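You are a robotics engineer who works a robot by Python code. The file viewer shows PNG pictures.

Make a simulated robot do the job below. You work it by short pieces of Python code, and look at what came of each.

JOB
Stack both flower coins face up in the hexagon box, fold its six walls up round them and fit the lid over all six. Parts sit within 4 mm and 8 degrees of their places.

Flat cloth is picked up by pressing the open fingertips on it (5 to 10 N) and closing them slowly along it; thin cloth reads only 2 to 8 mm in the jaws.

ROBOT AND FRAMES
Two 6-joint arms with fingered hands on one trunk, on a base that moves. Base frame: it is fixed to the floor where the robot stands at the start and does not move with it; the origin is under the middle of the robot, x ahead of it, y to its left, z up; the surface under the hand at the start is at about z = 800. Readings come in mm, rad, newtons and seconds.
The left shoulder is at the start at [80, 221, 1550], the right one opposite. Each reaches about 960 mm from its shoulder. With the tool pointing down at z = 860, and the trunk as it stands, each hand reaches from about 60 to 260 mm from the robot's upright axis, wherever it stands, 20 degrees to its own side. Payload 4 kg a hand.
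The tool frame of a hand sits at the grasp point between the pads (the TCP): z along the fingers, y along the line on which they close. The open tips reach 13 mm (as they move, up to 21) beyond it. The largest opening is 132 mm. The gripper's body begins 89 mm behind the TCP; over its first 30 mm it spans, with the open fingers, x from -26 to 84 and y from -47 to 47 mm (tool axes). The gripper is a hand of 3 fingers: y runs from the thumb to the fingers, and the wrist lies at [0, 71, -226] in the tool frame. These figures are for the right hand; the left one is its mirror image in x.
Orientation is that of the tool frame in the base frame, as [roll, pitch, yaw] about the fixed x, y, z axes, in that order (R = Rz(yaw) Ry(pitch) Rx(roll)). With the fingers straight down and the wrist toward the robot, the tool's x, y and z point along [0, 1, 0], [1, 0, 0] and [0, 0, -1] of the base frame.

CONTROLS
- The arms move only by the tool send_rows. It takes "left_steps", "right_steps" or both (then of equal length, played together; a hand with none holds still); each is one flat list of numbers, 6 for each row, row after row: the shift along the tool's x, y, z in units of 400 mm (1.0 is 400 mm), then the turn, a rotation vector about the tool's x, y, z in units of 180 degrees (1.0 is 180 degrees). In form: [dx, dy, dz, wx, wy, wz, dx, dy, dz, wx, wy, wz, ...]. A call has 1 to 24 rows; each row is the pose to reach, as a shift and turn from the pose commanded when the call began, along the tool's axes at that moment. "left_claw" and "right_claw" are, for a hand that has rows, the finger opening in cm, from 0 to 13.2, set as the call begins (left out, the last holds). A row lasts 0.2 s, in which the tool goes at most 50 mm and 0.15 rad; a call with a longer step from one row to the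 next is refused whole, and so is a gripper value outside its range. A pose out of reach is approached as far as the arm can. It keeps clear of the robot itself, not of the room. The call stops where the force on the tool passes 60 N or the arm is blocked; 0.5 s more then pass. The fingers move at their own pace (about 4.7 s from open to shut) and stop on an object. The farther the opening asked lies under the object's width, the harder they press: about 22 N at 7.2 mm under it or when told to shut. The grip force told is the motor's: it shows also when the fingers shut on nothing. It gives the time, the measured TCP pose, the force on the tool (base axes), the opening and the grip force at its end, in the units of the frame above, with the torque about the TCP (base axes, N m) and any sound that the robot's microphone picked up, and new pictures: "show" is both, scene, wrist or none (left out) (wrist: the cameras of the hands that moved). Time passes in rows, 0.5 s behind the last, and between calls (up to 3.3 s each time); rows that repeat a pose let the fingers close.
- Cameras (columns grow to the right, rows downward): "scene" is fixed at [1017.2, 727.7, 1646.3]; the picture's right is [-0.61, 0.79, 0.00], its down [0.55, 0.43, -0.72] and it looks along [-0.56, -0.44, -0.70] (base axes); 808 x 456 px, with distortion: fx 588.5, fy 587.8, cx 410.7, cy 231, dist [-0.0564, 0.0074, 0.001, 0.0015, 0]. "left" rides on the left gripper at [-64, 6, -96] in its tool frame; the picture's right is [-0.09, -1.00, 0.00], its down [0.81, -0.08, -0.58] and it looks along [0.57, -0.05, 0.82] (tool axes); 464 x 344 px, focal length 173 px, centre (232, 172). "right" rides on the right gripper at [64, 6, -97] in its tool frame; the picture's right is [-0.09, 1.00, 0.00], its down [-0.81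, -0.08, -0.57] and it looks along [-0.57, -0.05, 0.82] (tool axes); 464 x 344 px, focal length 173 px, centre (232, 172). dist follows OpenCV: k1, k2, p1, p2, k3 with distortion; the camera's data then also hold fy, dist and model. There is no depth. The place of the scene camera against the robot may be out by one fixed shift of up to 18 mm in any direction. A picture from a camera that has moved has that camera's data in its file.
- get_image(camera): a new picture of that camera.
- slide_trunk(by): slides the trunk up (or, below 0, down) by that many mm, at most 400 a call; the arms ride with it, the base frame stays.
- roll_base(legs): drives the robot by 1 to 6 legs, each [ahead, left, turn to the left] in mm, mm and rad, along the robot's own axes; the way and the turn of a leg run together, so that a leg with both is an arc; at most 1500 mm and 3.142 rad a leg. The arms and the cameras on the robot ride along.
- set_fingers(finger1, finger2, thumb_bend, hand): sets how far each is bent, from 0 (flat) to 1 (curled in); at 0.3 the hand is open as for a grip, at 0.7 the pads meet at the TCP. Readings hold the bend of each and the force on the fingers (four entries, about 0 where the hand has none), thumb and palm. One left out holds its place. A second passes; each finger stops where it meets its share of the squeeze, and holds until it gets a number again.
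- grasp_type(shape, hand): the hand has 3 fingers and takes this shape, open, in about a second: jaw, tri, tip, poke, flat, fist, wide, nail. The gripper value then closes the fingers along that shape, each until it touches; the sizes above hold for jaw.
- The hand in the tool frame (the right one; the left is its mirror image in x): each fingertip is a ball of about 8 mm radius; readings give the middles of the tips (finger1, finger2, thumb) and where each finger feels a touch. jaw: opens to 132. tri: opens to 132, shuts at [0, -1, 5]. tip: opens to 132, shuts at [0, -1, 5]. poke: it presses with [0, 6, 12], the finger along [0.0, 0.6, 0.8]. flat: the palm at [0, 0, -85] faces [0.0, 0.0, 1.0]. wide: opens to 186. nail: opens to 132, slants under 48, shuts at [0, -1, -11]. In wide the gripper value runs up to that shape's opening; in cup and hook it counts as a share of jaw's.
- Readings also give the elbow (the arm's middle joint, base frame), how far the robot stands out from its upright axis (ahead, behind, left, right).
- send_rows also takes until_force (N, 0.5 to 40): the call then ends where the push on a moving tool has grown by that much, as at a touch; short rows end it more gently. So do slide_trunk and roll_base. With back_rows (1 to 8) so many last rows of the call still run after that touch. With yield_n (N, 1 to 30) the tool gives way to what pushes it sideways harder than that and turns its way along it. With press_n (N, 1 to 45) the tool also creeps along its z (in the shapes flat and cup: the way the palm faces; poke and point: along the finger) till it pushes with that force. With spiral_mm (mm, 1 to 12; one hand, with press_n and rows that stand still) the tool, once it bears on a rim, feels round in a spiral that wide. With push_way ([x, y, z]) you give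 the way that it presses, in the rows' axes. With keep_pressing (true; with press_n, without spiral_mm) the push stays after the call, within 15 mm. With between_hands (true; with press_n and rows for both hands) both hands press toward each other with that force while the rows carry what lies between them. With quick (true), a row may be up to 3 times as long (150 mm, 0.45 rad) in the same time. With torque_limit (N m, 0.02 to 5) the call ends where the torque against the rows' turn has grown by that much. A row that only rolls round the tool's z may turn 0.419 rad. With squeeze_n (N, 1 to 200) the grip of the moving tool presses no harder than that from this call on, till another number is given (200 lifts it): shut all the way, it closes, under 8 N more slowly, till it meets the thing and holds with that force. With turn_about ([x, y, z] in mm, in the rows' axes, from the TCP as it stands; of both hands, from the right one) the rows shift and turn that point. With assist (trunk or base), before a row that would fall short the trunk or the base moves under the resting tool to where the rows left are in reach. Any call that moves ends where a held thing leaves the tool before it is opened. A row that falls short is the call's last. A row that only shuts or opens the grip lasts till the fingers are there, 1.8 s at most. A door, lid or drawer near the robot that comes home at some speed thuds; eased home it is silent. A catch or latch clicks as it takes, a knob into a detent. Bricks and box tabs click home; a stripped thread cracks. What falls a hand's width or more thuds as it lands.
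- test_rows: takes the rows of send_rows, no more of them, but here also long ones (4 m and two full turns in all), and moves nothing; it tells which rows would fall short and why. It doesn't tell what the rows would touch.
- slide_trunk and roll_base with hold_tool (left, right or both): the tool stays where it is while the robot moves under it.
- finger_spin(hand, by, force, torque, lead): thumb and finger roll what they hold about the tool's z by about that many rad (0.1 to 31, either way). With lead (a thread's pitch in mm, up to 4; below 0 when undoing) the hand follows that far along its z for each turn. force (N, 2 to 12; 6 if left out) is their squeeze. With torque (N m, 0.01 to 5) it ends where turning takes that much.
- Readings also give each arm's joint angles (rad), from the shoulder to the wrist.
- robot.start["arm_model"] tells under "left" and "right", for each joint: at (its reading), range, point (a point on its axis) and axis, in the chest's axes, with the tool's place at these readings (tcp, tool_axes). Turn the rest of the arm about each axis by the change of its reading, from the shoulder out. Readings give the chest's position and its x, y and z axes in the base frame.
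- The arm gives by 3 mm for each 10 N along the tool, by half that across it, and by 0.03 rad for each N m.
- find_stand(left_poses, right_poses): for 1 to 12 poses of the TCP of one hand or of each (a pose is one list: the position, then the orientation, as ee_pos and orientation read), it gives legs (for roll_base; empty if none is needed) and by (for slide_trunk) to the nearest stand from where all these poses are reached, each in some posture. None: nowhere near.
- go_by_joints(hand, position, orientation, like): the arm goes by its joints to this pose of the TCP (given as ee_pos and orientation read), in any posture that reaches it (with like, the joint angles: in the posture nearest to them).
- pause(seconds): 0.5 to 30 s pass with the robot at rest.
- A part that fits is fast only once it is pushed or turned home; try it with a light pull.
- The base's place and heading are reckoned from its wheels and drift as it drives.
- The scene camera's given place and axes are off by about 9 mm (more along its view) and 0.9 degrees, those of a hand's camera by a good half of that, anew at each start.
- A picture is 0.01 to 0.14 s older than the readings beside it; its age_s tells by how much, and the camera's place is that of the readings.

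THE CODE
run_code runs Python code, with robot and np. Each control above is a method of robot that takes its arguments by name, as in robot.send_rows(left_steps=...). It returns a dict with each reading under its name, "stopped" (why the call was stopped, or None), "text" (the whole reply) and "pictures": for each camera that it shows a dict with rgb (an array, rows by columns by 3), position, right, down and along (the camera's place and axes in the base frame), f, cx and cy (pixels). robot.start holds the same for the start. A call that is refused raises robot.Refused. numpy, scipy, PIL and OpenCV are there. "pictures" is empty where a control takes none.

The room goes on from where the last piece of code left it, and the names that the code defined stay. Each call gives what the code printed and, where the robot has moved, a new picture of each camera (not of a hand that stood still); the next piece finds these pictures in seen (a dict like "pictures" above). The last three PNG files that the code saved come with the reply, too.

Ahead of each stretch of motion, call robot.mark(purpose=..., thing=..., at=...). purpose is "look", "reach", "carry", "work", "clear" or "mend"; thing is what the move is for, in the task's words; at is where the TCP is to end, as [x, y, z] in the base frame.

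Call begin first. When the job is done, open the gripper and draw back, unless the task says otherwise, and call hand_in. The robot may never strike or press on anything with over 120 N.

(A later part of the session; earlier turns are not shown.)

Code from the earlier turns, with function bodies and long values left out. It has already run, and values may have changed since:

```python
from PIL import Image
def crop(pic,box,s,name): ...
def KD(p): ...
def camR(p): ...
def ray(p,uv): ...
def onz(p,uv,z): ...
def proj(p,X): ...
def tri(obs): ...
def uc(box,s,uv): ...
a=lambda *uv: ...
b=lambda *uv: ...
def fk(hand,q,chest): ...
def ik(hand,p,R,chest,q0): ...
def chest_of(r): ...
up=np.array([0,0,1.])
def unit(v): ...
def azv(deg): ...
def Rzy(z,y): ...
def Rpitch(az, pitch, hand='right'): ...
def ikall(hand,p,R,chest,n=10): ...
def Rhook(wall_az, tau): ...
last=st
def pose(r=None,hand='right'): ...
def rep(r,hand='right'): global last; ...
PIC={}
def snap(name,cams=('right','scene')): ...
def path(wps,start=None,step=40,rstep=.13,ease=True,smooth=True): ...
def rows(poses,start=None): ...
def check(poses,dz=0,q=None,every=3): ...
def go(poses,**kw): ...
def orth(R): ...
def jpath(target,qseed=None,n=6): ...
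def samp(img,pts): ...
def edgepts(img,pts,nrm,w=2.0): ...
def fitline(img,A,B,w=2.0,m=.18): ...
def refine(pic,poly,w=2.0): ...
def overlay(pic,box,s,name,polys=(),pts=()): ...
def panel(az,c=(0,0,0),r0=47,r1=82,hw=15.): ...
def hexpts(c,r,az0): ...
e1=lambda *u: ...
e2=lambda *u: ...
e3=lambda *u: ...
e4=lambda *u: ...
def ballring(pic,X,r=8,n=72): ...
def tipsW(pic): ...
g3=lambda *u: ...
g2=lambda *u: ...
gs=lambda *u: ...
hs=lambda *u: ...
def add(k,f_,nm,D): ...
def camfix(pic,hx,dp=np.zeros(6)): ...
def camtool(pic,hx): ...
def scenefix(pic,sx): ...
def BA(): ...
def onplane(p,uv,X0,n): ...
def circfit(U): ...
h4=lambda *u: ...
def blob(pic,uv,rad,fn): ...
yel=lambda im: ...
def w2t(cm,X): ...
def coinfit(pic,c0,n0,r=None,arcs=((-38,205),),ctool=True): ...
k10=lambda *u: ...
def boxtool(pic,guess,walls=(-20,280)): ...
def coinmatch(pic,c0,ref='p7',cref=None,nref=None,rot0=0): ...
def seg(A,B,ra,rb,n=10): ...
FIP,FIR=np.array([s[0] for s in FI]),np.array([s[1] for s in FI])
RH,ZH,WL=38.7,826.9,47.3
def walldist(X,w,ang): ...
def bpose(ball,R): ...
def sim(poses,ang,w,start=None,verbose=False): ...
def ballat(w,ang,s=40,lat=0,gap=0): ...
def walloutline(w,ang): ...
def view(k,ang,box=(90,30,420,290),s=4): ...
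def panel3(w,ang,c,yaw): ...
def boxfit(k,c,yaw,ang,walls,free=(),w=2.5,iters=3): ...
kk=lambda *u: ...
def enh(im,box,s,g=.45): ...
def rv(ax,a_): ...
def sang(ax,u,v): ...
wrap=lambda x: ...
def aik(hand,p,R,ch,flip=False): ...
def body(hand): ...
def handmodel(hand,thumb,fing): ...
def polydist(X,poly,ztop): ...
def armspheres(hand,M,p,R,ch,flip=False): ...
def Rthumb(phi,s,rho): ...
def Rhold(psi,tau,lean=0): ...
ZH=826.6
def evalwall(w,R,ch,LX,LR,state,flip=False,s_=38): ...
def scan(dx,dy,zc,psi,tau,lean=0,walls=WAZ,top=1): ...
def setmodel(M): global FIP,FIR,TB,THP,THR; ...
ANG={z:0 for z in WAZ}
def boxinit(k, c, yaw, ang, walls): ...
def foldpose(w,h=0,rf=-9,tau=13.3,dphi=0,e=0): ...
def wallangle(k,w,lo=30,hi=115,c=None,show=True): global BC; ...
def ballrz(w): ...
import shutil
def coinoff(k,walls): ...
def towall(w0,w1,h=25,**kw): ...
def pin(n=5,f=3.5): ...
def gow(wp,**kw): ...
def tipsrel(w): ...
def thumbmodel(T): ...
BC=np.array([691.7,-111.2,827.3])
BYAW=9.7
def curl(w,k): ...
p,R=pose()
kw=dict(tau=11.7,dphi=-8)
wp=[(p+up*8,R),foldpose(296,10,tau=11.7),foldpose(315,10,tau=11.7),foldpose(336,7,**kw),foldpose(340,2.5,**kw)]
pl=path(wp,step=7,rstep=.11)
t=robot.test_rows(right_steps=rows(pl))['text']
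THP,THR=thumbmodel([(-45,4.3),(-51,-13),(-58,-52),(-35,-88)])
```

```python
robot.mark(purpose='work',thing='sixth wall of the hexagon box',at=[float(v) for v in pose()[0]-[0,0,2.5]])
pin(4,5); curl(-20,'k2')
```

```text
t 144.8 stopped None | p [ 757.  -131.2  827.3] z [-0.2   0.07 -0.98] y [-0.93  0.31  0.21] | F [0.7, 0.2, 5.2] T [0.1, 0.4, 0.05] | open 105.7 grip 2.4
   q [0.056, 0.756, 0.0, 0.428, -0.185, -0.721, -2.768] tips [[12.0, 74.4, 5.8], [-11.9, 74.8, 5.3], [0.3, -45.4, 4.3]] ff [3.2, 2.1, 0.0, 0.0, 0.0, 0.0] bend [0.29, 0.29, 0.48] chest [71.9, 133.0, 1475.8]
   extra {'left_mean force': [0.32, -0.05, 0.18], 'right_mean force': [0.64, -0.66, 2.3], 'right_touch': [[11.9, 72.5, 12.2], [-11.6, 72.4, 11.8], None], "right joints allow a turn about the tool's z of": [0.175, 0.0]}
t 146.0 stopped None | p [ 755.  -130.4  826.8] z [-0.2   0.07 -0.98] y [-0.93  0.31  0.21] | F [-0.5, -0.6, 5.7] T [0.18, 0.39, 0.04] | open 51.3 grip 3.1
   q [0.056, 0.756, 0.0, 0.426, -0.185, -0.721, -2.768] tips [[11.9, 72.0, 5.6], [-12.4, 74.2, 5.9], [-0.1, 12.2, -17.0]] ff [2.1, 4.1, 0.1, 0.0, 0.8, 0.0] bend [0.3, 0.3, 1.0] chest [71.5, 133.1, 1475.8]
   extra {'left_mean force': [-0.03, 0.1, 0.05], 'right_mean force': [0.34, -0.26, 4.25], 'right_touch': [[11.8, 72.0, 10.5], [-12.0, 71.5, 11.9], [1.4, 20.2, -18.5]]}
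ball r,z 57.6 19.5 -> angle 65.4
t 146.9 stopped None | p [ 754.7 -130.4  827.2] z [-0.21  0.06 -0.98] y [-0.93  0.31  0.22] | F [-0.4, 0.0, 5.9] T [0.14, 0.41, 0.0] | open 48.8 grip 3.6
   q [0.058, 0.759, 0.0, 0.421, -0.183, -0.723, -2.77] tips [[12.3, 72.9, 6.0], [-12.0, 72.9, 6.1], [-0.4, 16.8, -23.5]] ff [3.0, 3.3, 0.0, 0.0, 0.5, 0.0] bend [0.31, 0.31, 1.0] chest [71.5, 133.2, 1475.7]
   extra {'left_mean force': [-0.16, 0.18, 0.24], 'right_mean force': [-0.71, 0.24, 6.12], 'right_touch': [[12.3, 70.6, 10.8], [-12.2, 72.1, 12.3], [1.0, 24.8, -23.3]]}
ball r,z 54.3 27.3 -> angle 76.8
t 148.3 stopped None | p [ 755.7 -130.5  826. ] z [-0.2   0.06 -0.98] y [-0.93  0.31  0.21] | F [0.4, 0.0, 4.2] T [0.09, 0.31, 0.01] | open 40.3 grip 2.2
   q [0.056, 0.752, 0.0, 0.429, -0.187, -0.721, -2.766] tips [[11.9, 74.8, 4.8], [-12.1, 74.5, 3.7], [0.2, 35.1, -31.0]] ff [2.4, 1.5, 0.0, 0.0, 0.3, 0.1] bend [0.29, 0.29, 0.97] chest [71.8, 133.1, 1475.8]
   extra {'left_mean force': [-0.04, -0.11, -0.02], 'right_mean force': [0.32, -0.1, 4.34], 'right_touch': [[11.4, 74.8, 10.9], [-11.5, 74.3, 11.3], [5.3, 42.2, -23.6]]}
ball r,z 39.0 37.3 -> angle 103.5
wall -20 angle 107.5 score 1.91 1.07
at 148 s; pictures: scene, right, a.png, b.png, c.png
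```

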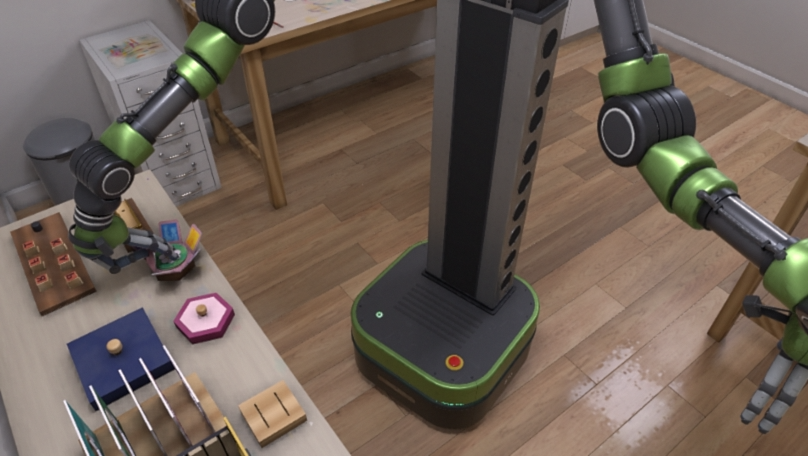

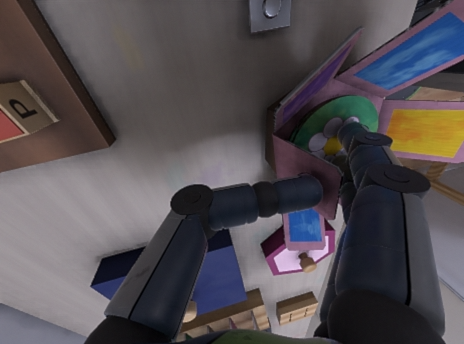

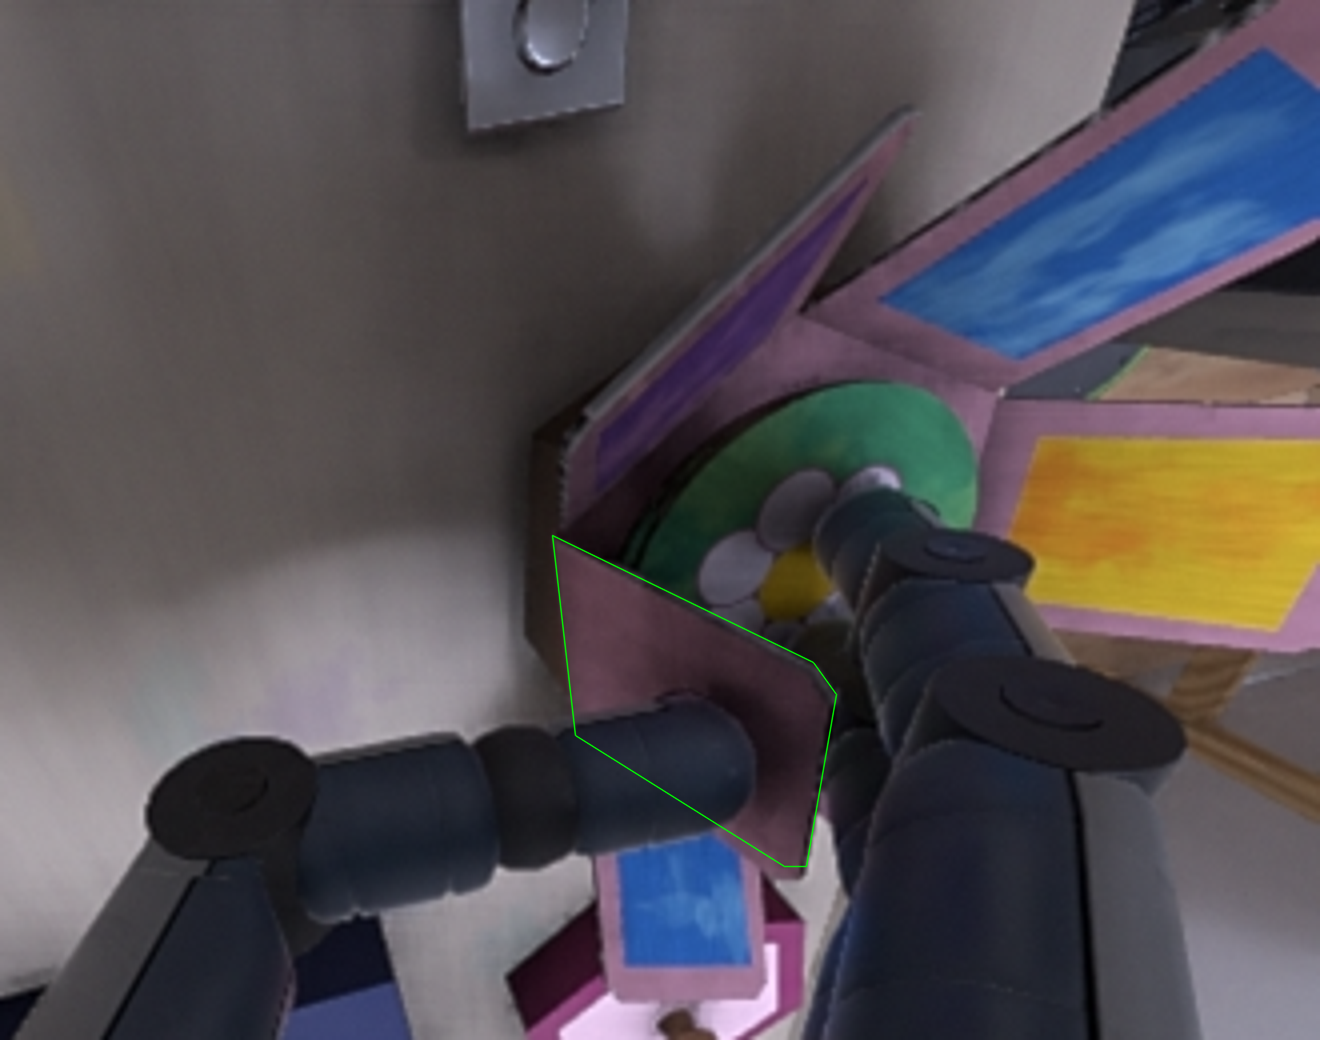

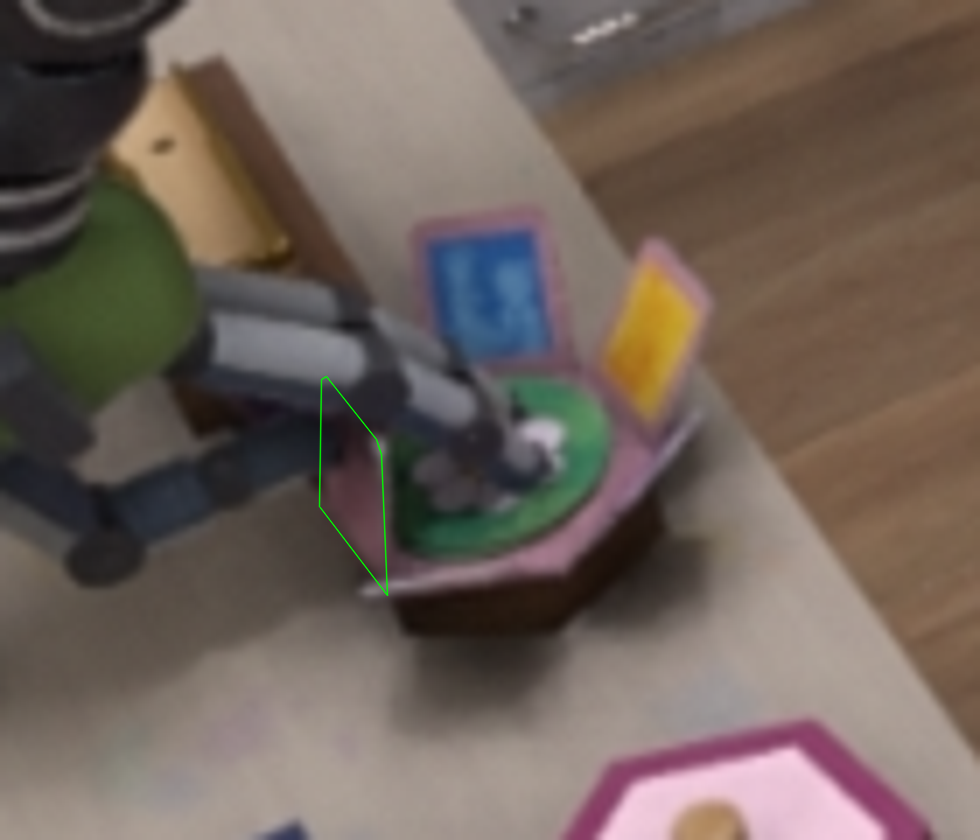

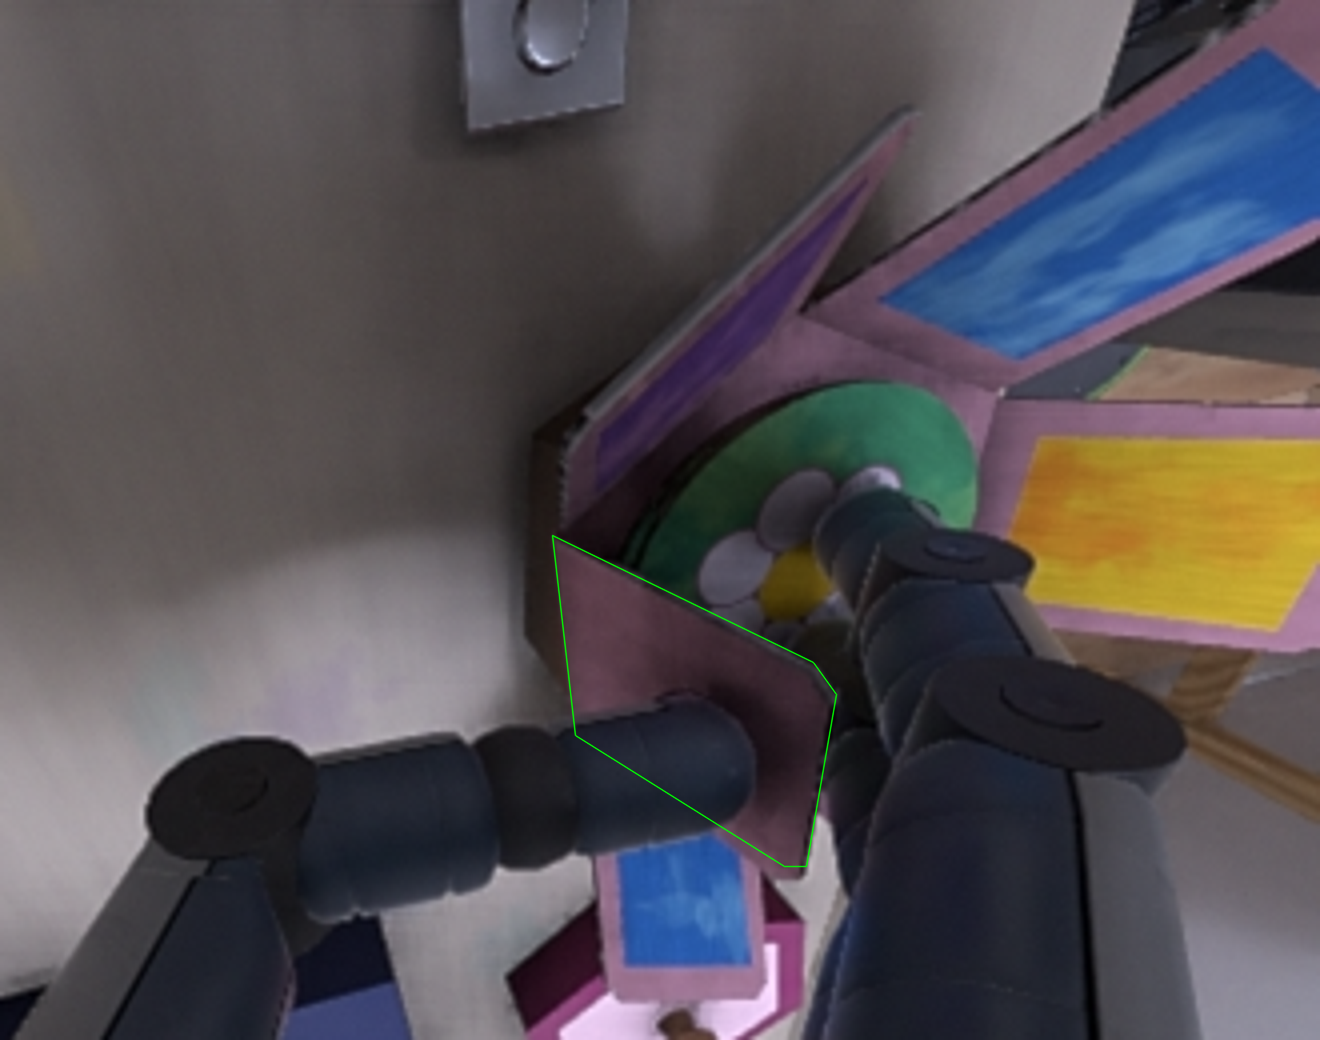

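```python
robot.mark(purpose='clear',thing='sixth wall of the hexagon box',at=[float(v) for v in pose()[0]])
rep(robot.set_fingers(thumb_bend=0.48,hand='right'))
snap('k3');ANG[-20]=wallangle('k3',-20,20,100)
for w in (100,160,220,280): wallangle('k3',w,20,100)
view('k3',ANG,box=(134,0,464,260))
coinoff('k3',(160,220,280))
```

```text
t 149.8 stopped None | p [ 755.5 -130.5  826.3] z [-0.2   0.07 -0.98] y [-0.93  0.31  0.21] | F [-1.2, -0.3, 5.5] T [0.11, 0.32, -0.01] | open 74.9 grip 2.4
   q [0.056, 0.756, 0.0, 0.426, -0.185, -0.721, -2.768] tips [[12.3, 74.3, 4.8], [-12.4, 74.2, 5.1], [0.3, -15.0, 4.6]] ff [2.2, 2.8, 0.0, 0.0, 0.1, 0.0] bend [0.3, 0.3, 0.67] chest [71.7, 133.1, 1475.7]
   extra {'left_mean force': [0.18, 0.14, -0.13], 'right_mean force': [-0.22, 0.33, 4.99], 'right_touch': [[10.3, 73.1, 11.2], [-11.7, 72.9, 10.4], None]}
wall -20 angle 51.0 score 2.22 0.97
wall 100 angle 47.0 score 1.2 1.06
wall 160 angle 57.0 score 1.41 0.96
wall 220 angle 53.0 score 1.53 0.99
wall 280 angle 52.0 score 2.04 0.99
box [ 692.06 -110.57  827.46    9.01] rms 5.0
coin offset [-1.16 -1.07  4.4 ]
at 150 s; pictures: scene, right, a.png, b.png
```

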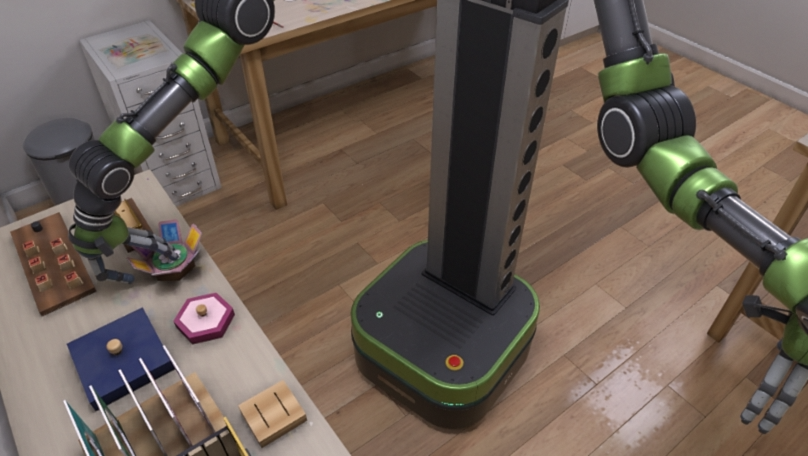

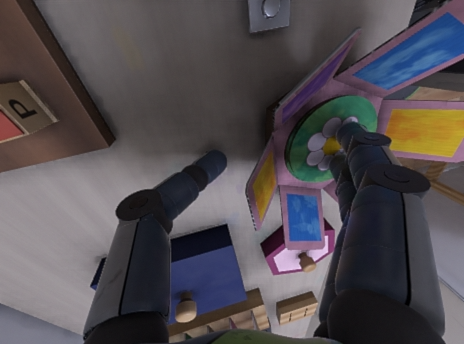

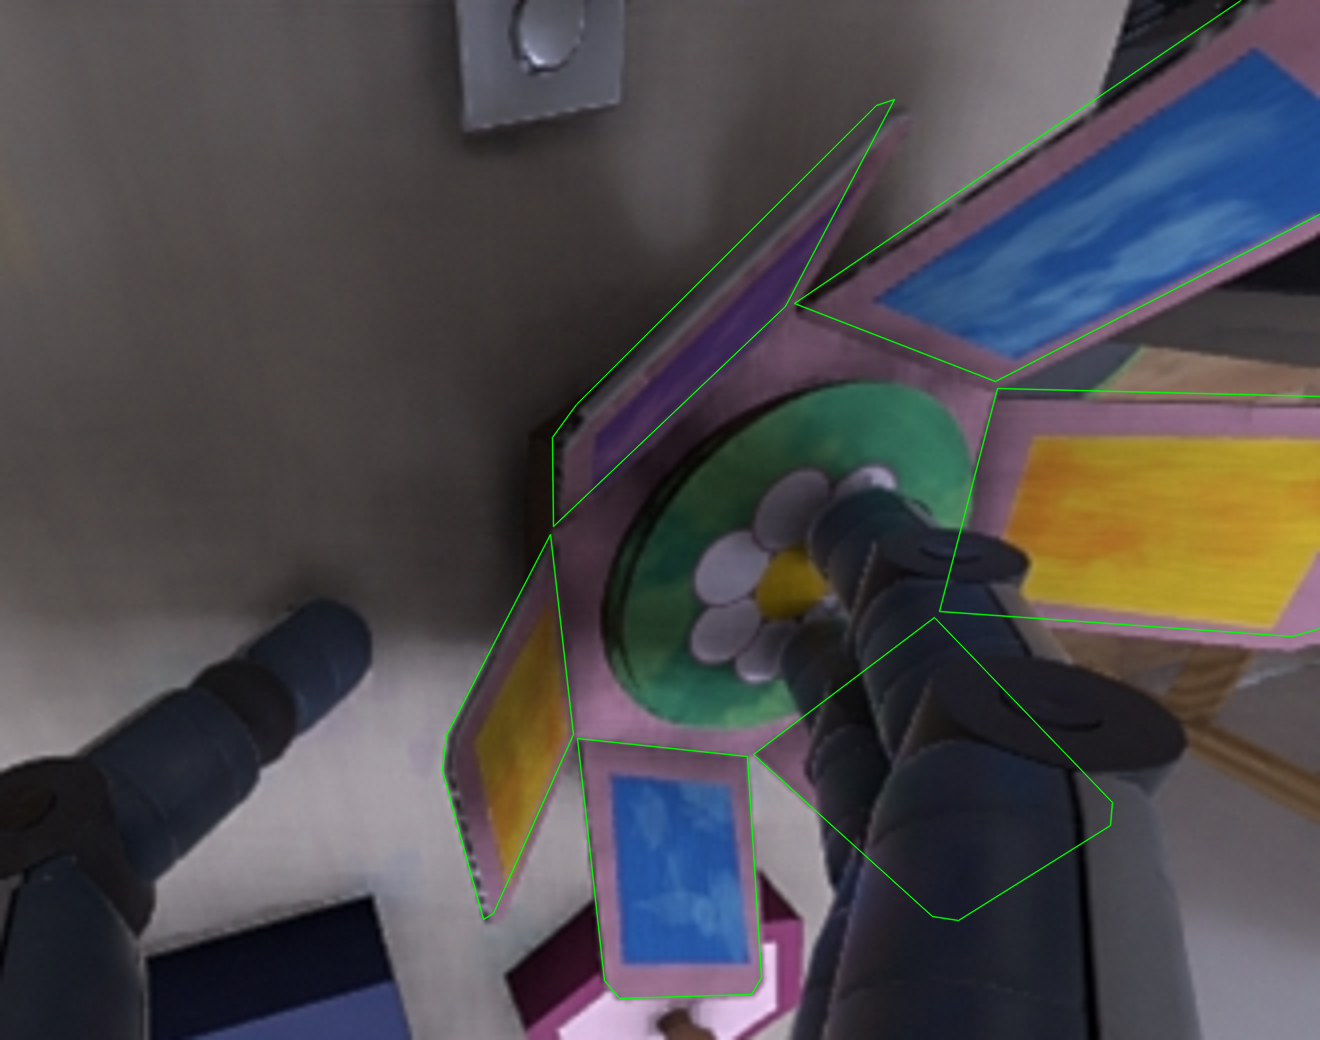

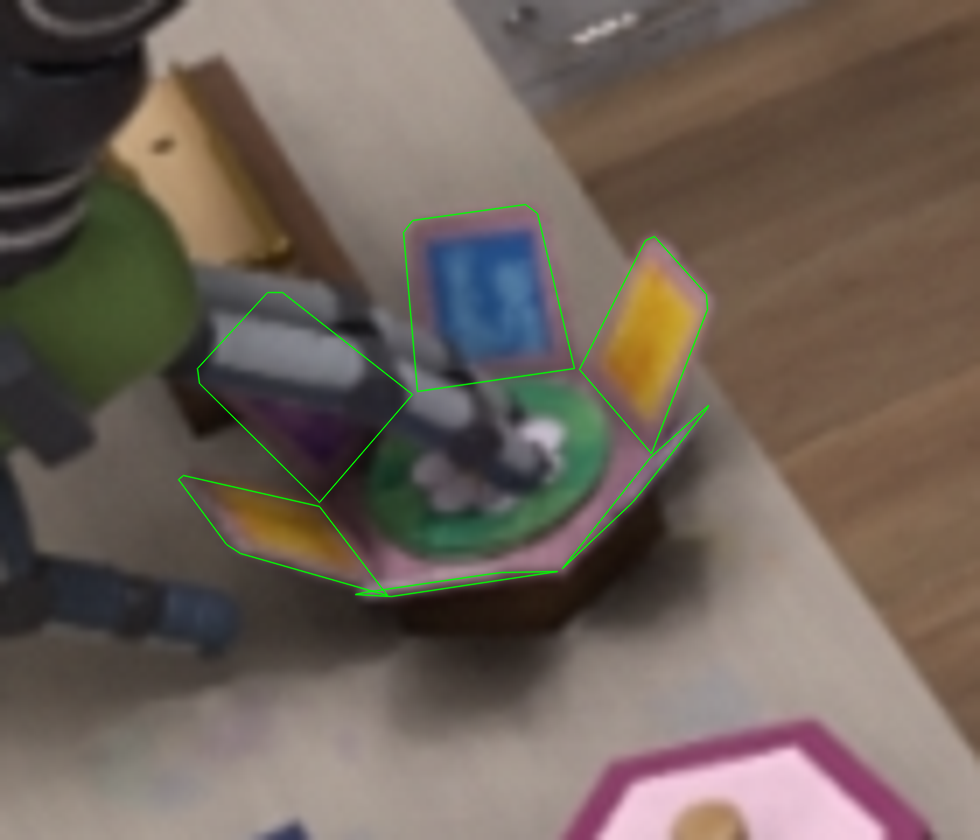

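```python
from PIL import ImageDraw
def sheet(keys,name,cols=4,box=None,s=1):
    ims=[]
    for k in keys:
        im=Image.fromarray(PIC[k]['rgb'])
        if box: im=im.crop(box)
        im=im.resize((int(im.width*s),int(im.height*s)),Image.BICUBIC);ImageDraw.Draw(im).text((4,4),k+' '+str(np.round(PIC[k].get('tips',[[0]]*3)[2])),fill=(255,255,0));ims.append(im)
    w,h=ims[0].size;S_=Image.new('RGB',(w*cols,h*((len(ims)+cols-1)//cols)))
    for i,im in enumerate(ims):S_.paste(im,(w*(i%cols),h*(i//cols)))
    S_.save(name)
sheet(['p29','w1','w2','w3']+['f%d'%i for i in range(1,13)],'a.png')
sheet(['p29_s','w1_s','w2_s','w3_s']+['f%d_s'%i for i in range(1,13)],'b.png',box=(90,170,250,320),s=3)
```

```text
at 150 s; pictures: a.png, b.png
```

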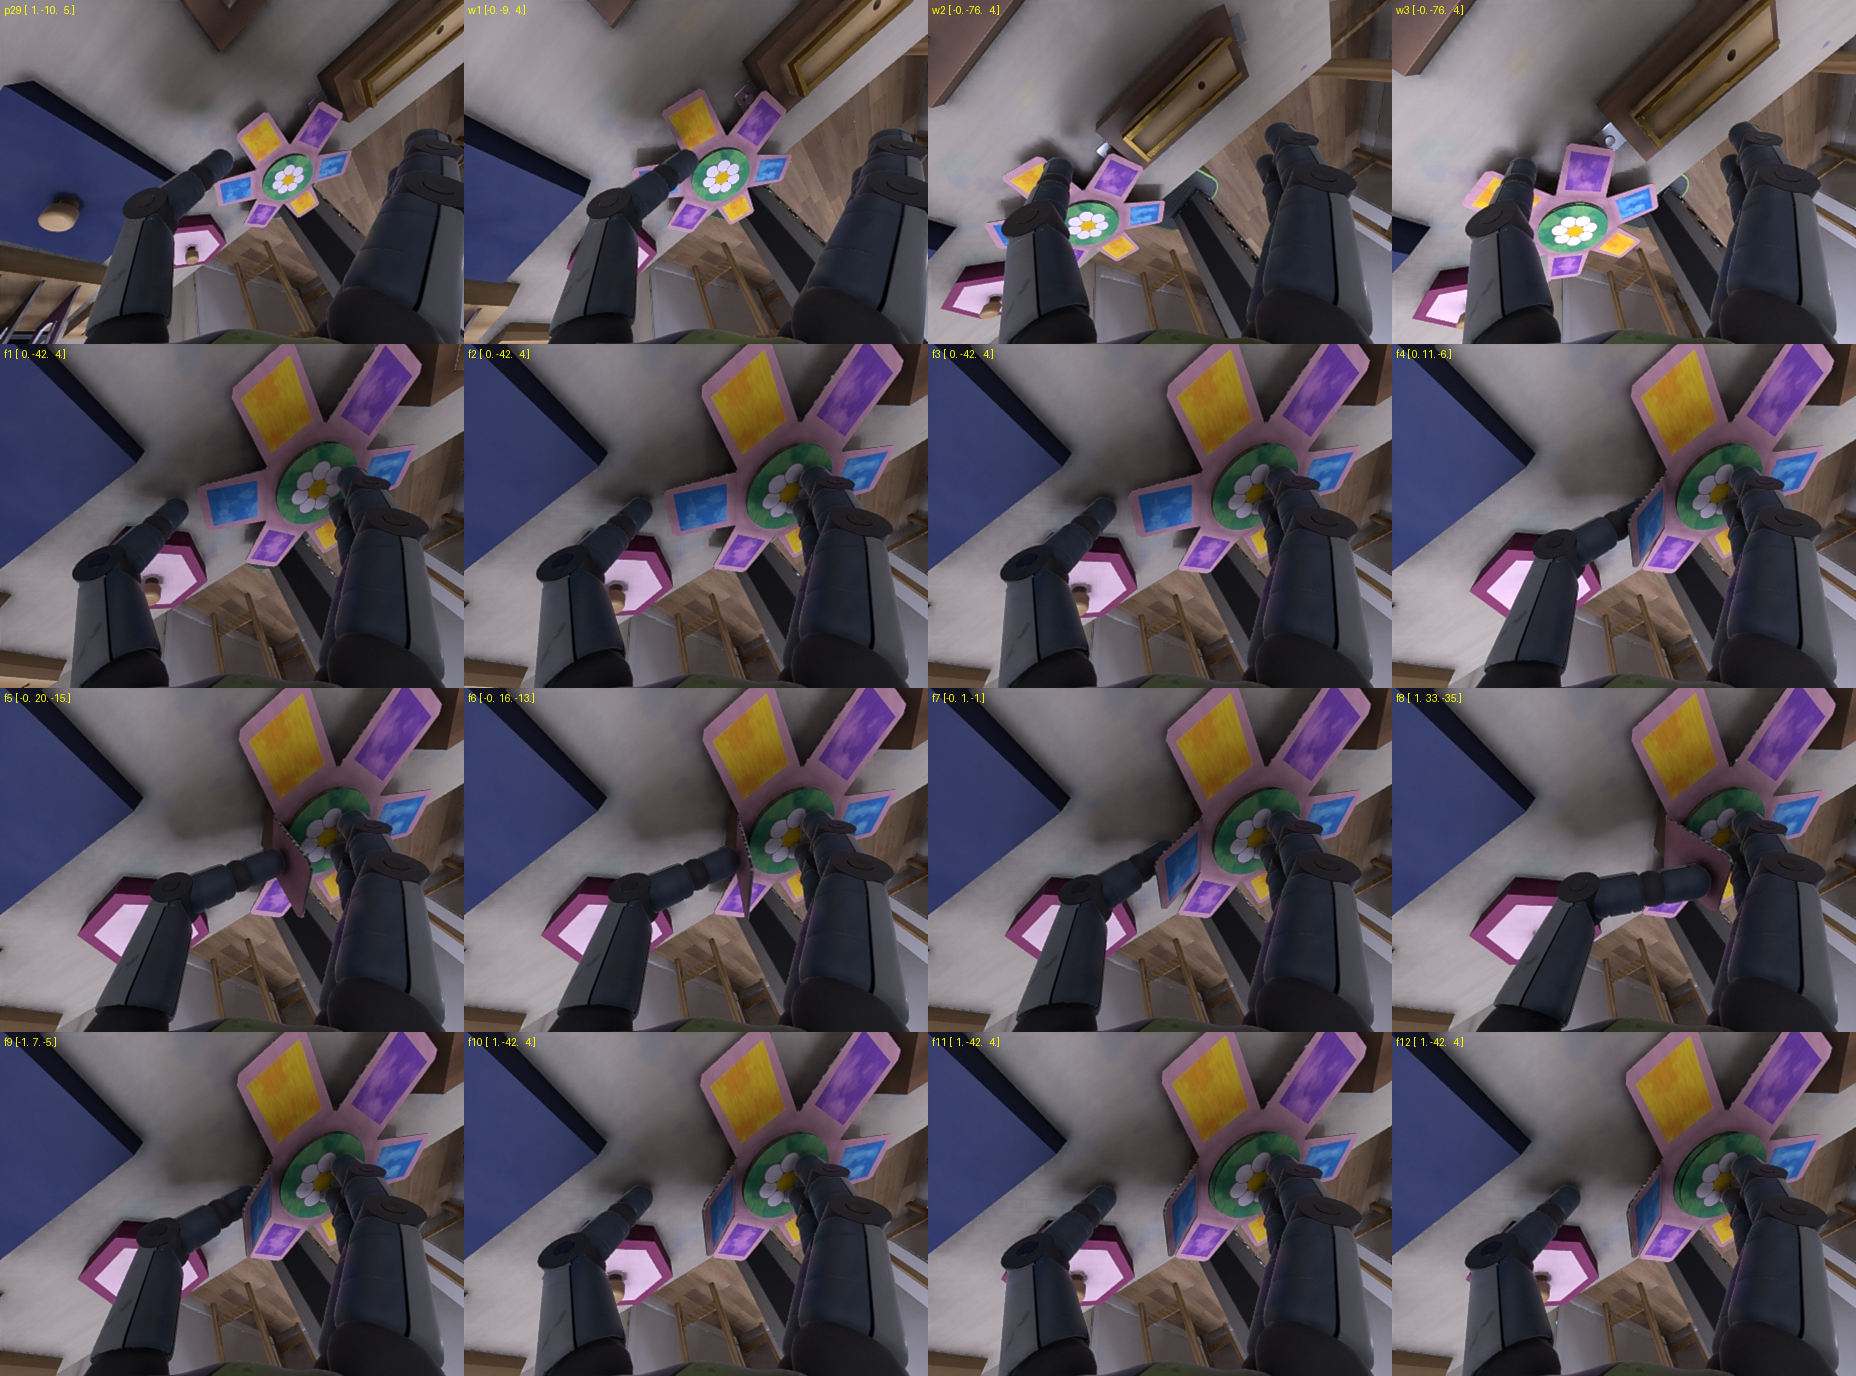

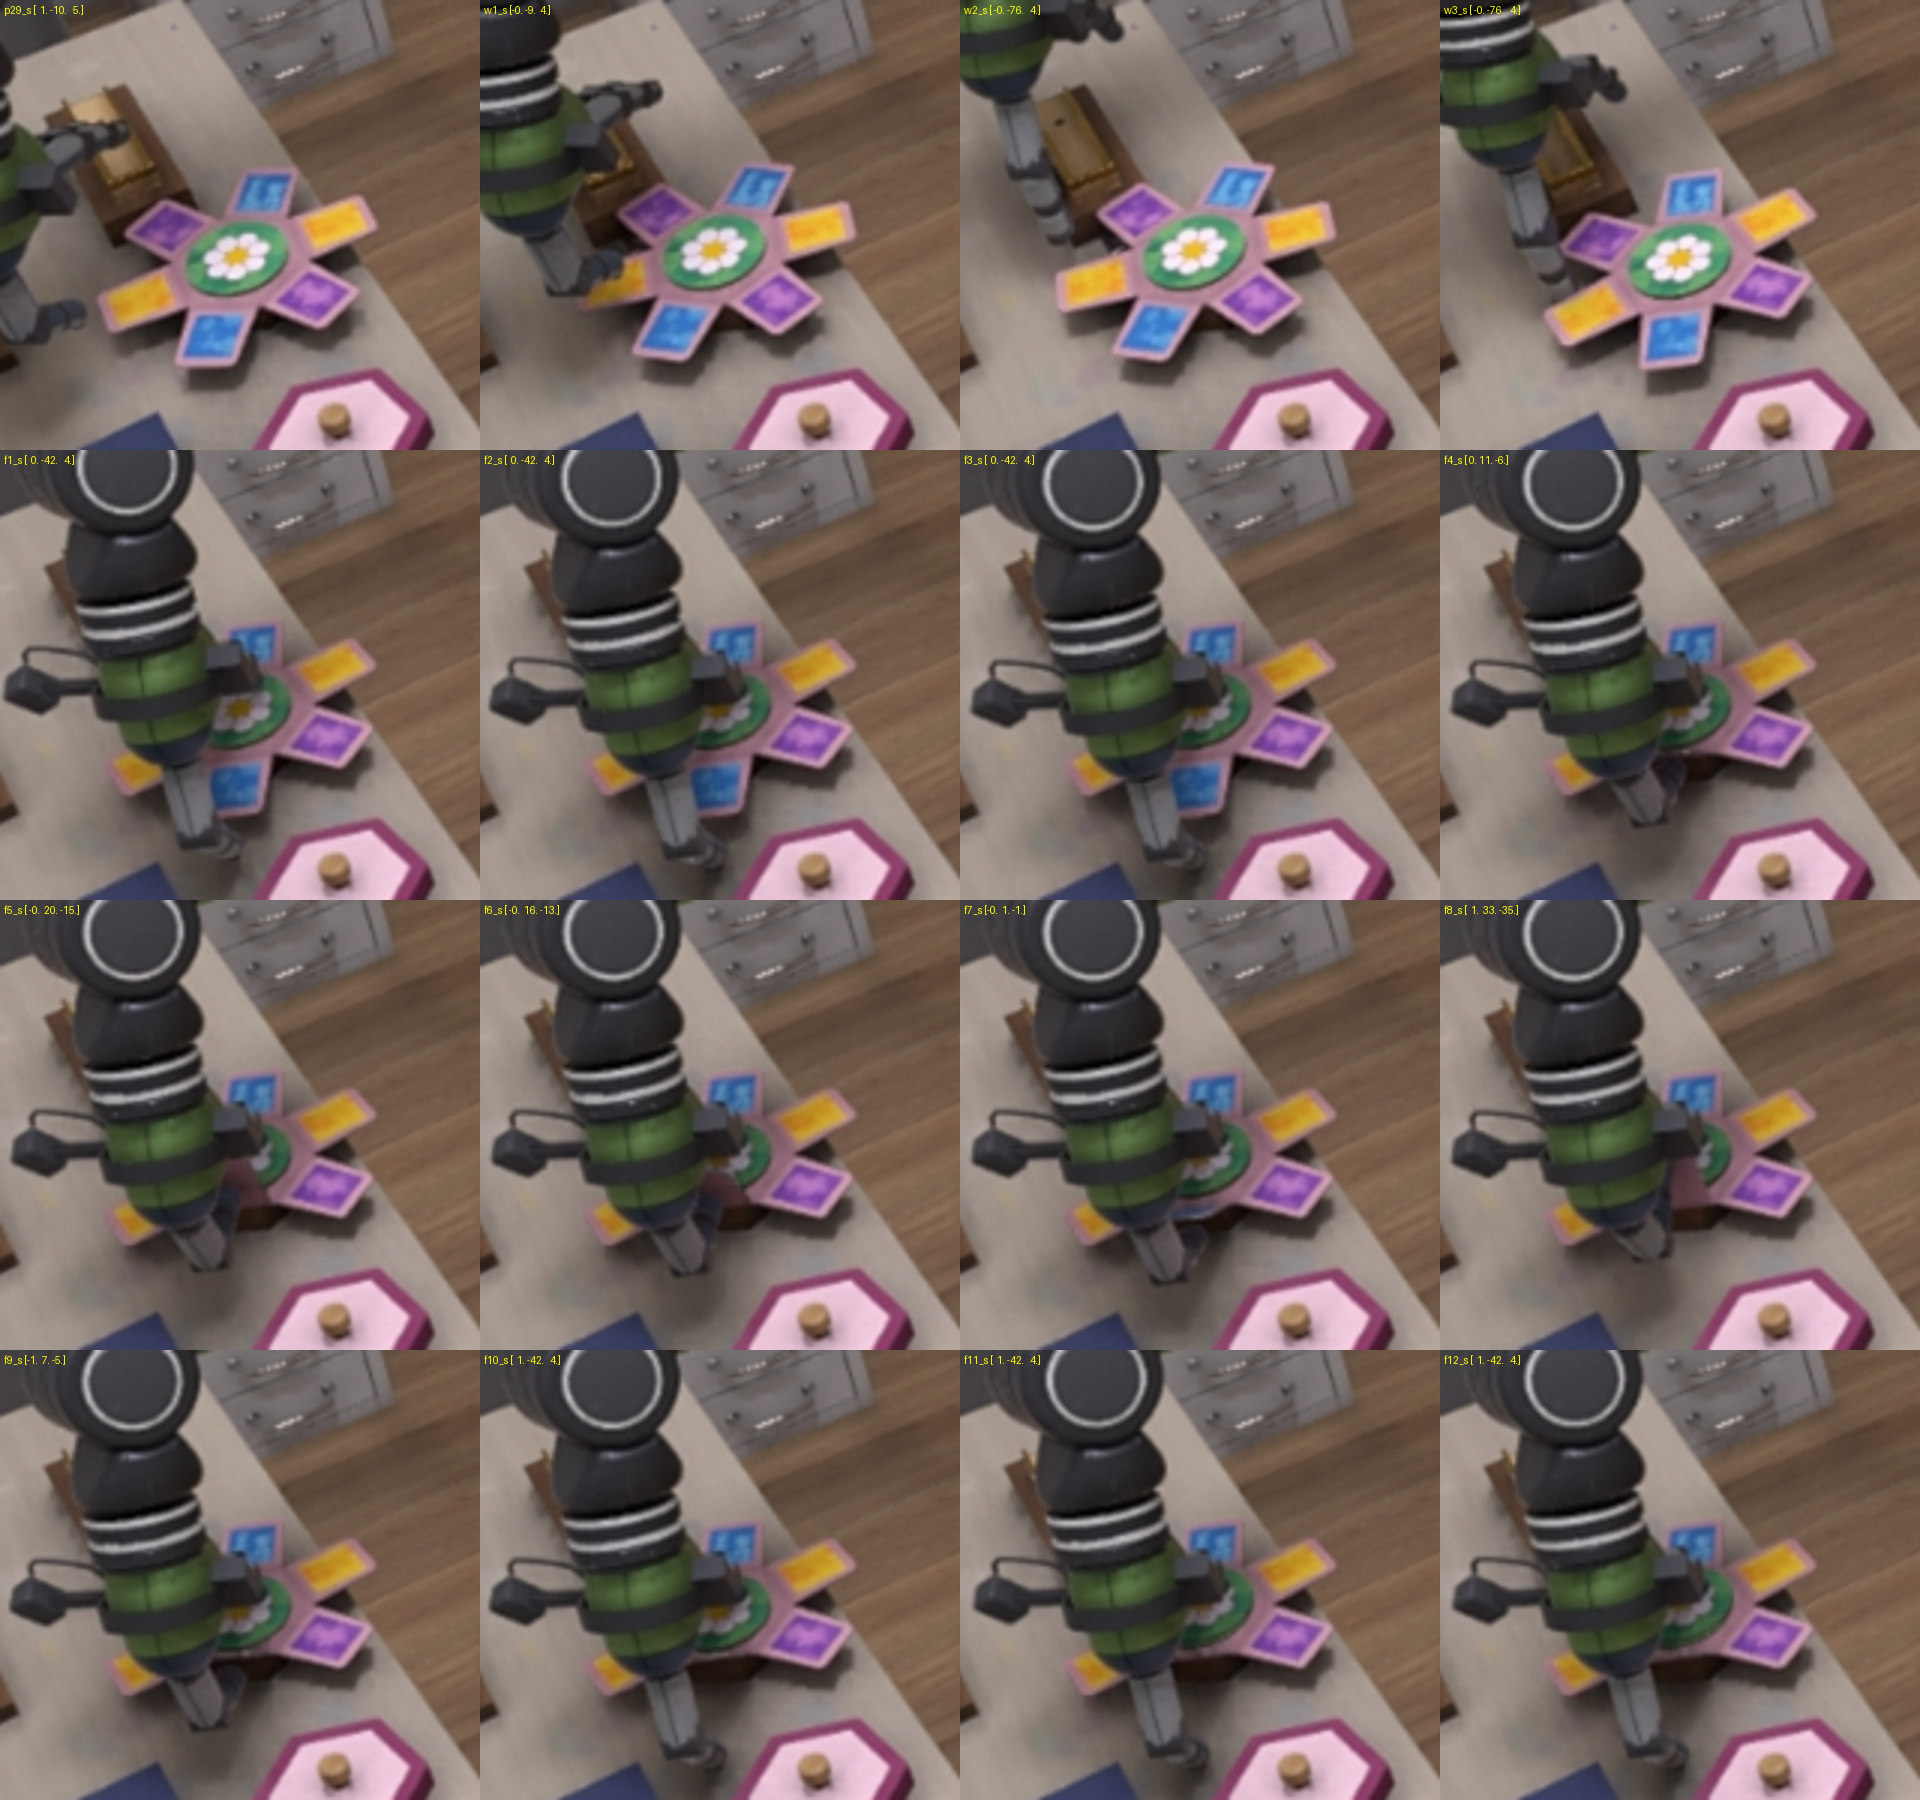

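```python
ks=['g1','g2','g3','g4','g5','g6','h1','h2','h3','h4','h5','i1','i2','i3','i4','j1','j2','j3','k1','k2']
sheet(ks,'a.png',cols=5,box=(100,0,464,300))
for k in ('f4','f5','f6','f7','f8','f9','f10'): print(k,PIC[k]['tips'][2],PIC[k]['tcp'][0])
print([k for k in PIC['k2'] if k!='rgb'])
```

```text
f4 [0.1, 10.6, -5.8] [733.1 -62.4 824.9]
f5 [-0.2, 19.5, -14.8] [733.  -62.5 824.9]
f6 [-0.3, 16.0, -13.3] [732.9 -62.6 824.8]
f7 [-0.3, 1.4, -1.4] [732.9 -61.9 825.3]
f8 [0.8, 32.7, -35.1] [733.1 -61.6 825.3]
f9 [-0.6, 7.4, -4.8] [732.9 -61.5 825.3]
f10 [1.1, -42.2, 3.7] [732.8 -61.8 825.6]
['position', 'right', 'down', 'along', 'f', 'cx', 'cy', 'age_s', 'tcp', 'tips']
at 150 s; pictures: a.png
```

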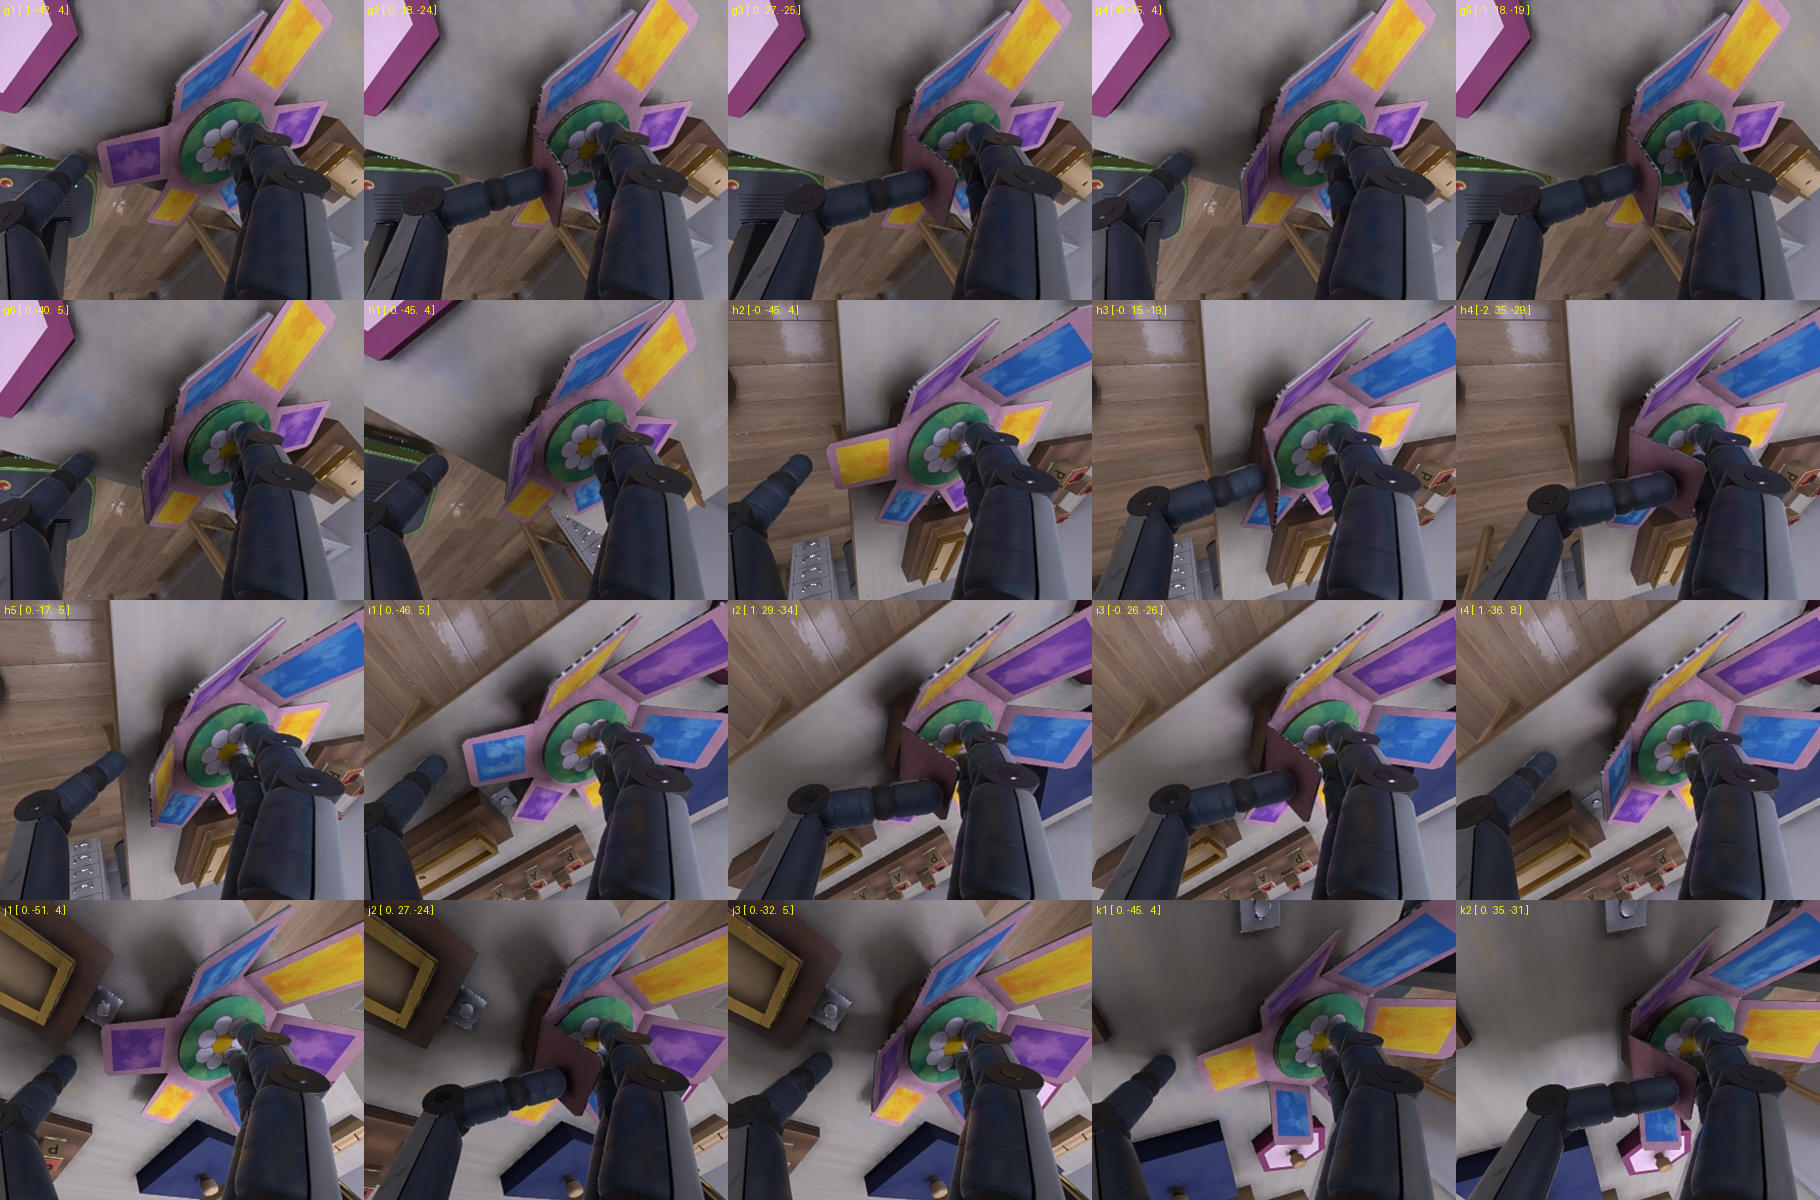

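```python
def wdist(X,w,a):
    n=azv(w+BYAW);t=azv(w+BYAW+90);a_=np.radians(a);u=n*np.cos(a_)+up*np.sin(a_);o=np.r_[BC[:2],ZH]+n*RH
    d=X-o;s=np.clip(d@u,0,WL);hw=21.5-3.2*s/44.3;l=np.clip(d@t,-hw,hw)
    return np.linalg.norm(d-s[:,None]*u-l[:,None]*t,axis=1)-1
def clear(poses,P,Rr,ang):
    mn={}
    for i,(p,R) in enumerate(poses):
        X=P@R.T+p
        for w,a in ang.items():
            d=(wdist(X,w,a)-Rr).min()
            if d<mn.get(w,(99,))[0]: mn[w]=(round(d,1),i)
    print(mn)
P48=np.vstack([THP,FIP[:18]]);R48=np.r_[THR,[9,9.5,10,10,11,12,12,12,12]*2]
p,R=pose();A0=349.0
Rp=Rhook(A0,0);n=azv(A0)
wp=[(p+up*8,R),(BC+n*58+up*36,Rhook(344,8)),(BC+n*32+up*58,Rhook(347,3)),(BC+up*60,Rp)]
pl=path(wp,step=8,rstep=.03);clear(pl,P48,R48,ANG);check(path(wp,step=20))
for h in (20,30): print(aik('right',BC+up*h,Rp,chest_of(last))[:2])
for a in (289,229,109,49): print(a,aik('right',BC+up*20,Rhook(a,0),chest_of(last))[:2],aik('right',BC+up*65,Rhook(a,0),chest_of(last))[:2])
```

```text
{-20: (np.float64(7.1), 10), 40: (np.float64(21.8), 0), 100: (np.float64(17.7), 0), 160: (np.float64(9.6), 13), 220: (np.float64(20.5), 0), 280: (np.float64(27.8), 0)}
0 [ 755.49 -130.49  835.04] [ 0.05  0.75  0.    0.45 -0.18 -0.74 -2.77] 0.0
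3 [ 733.47 -118.99  880.75] [ 0.03  0.44  0.    1.11 -0.15 -0.96 -2.88] 0.0
6 [ 691.7 -111.2  887.3] [ 0.01  0.26  0.    1.4  -0.14 -0.97 -2.93] 0.0
(array([ 0.01,  0.27,  0.  ,  1.26, -0.15, -0.85, -2.91]), np.float64(0.09624420533929978))
(array([ 0.01,  0.26,  0.  ,  1.3 , -0.15, -0.88, -2.91]), np.float64(0.09020287671877147))
289 (array([-0.09,  0.42,  0.  ,  1.03, -0.7 , -1.33, -1.68]), np.float64(0.5583193880631734)) (array([-0.09,  0.4 ,  0.  ,  1.2 , -0.68, -1.44, -1.78]), np.float64(0.5687389148826567))
229 (array([-0.06,  0.77,  0.  ,  0.43, -0.48, -1.71, -0.74]), np.float64(0.004835925674257169)) (array([-0.06,  0.66,  0.  ,  0.78, -0.51, -1.92, -0.86]), np.float64(0.09000802529399676))
109 (array([ 0.15,  0.64,  0.  ,  0.67,  0.61, -1.66,  1.03]), np.float64(0.14904772374238406)) (array([ 0.15,  0.58,  0.  ,  0.91,  0.63, -1.81,  1.14]), np.float64(0.19587899394530428))
49 (array([ 0.15,  0.36,  0.  ,  1.14,  0.63, -1.15,  1.98]), np.float64(0.7148847923090875)) (array([ 0.15,  0.34,  0.  ,  1.29,  0.6 , -1.27,  2.06]), np.float64(0.7390254548229744))
at 150 s; pictures: none, as the robot has not moved
```

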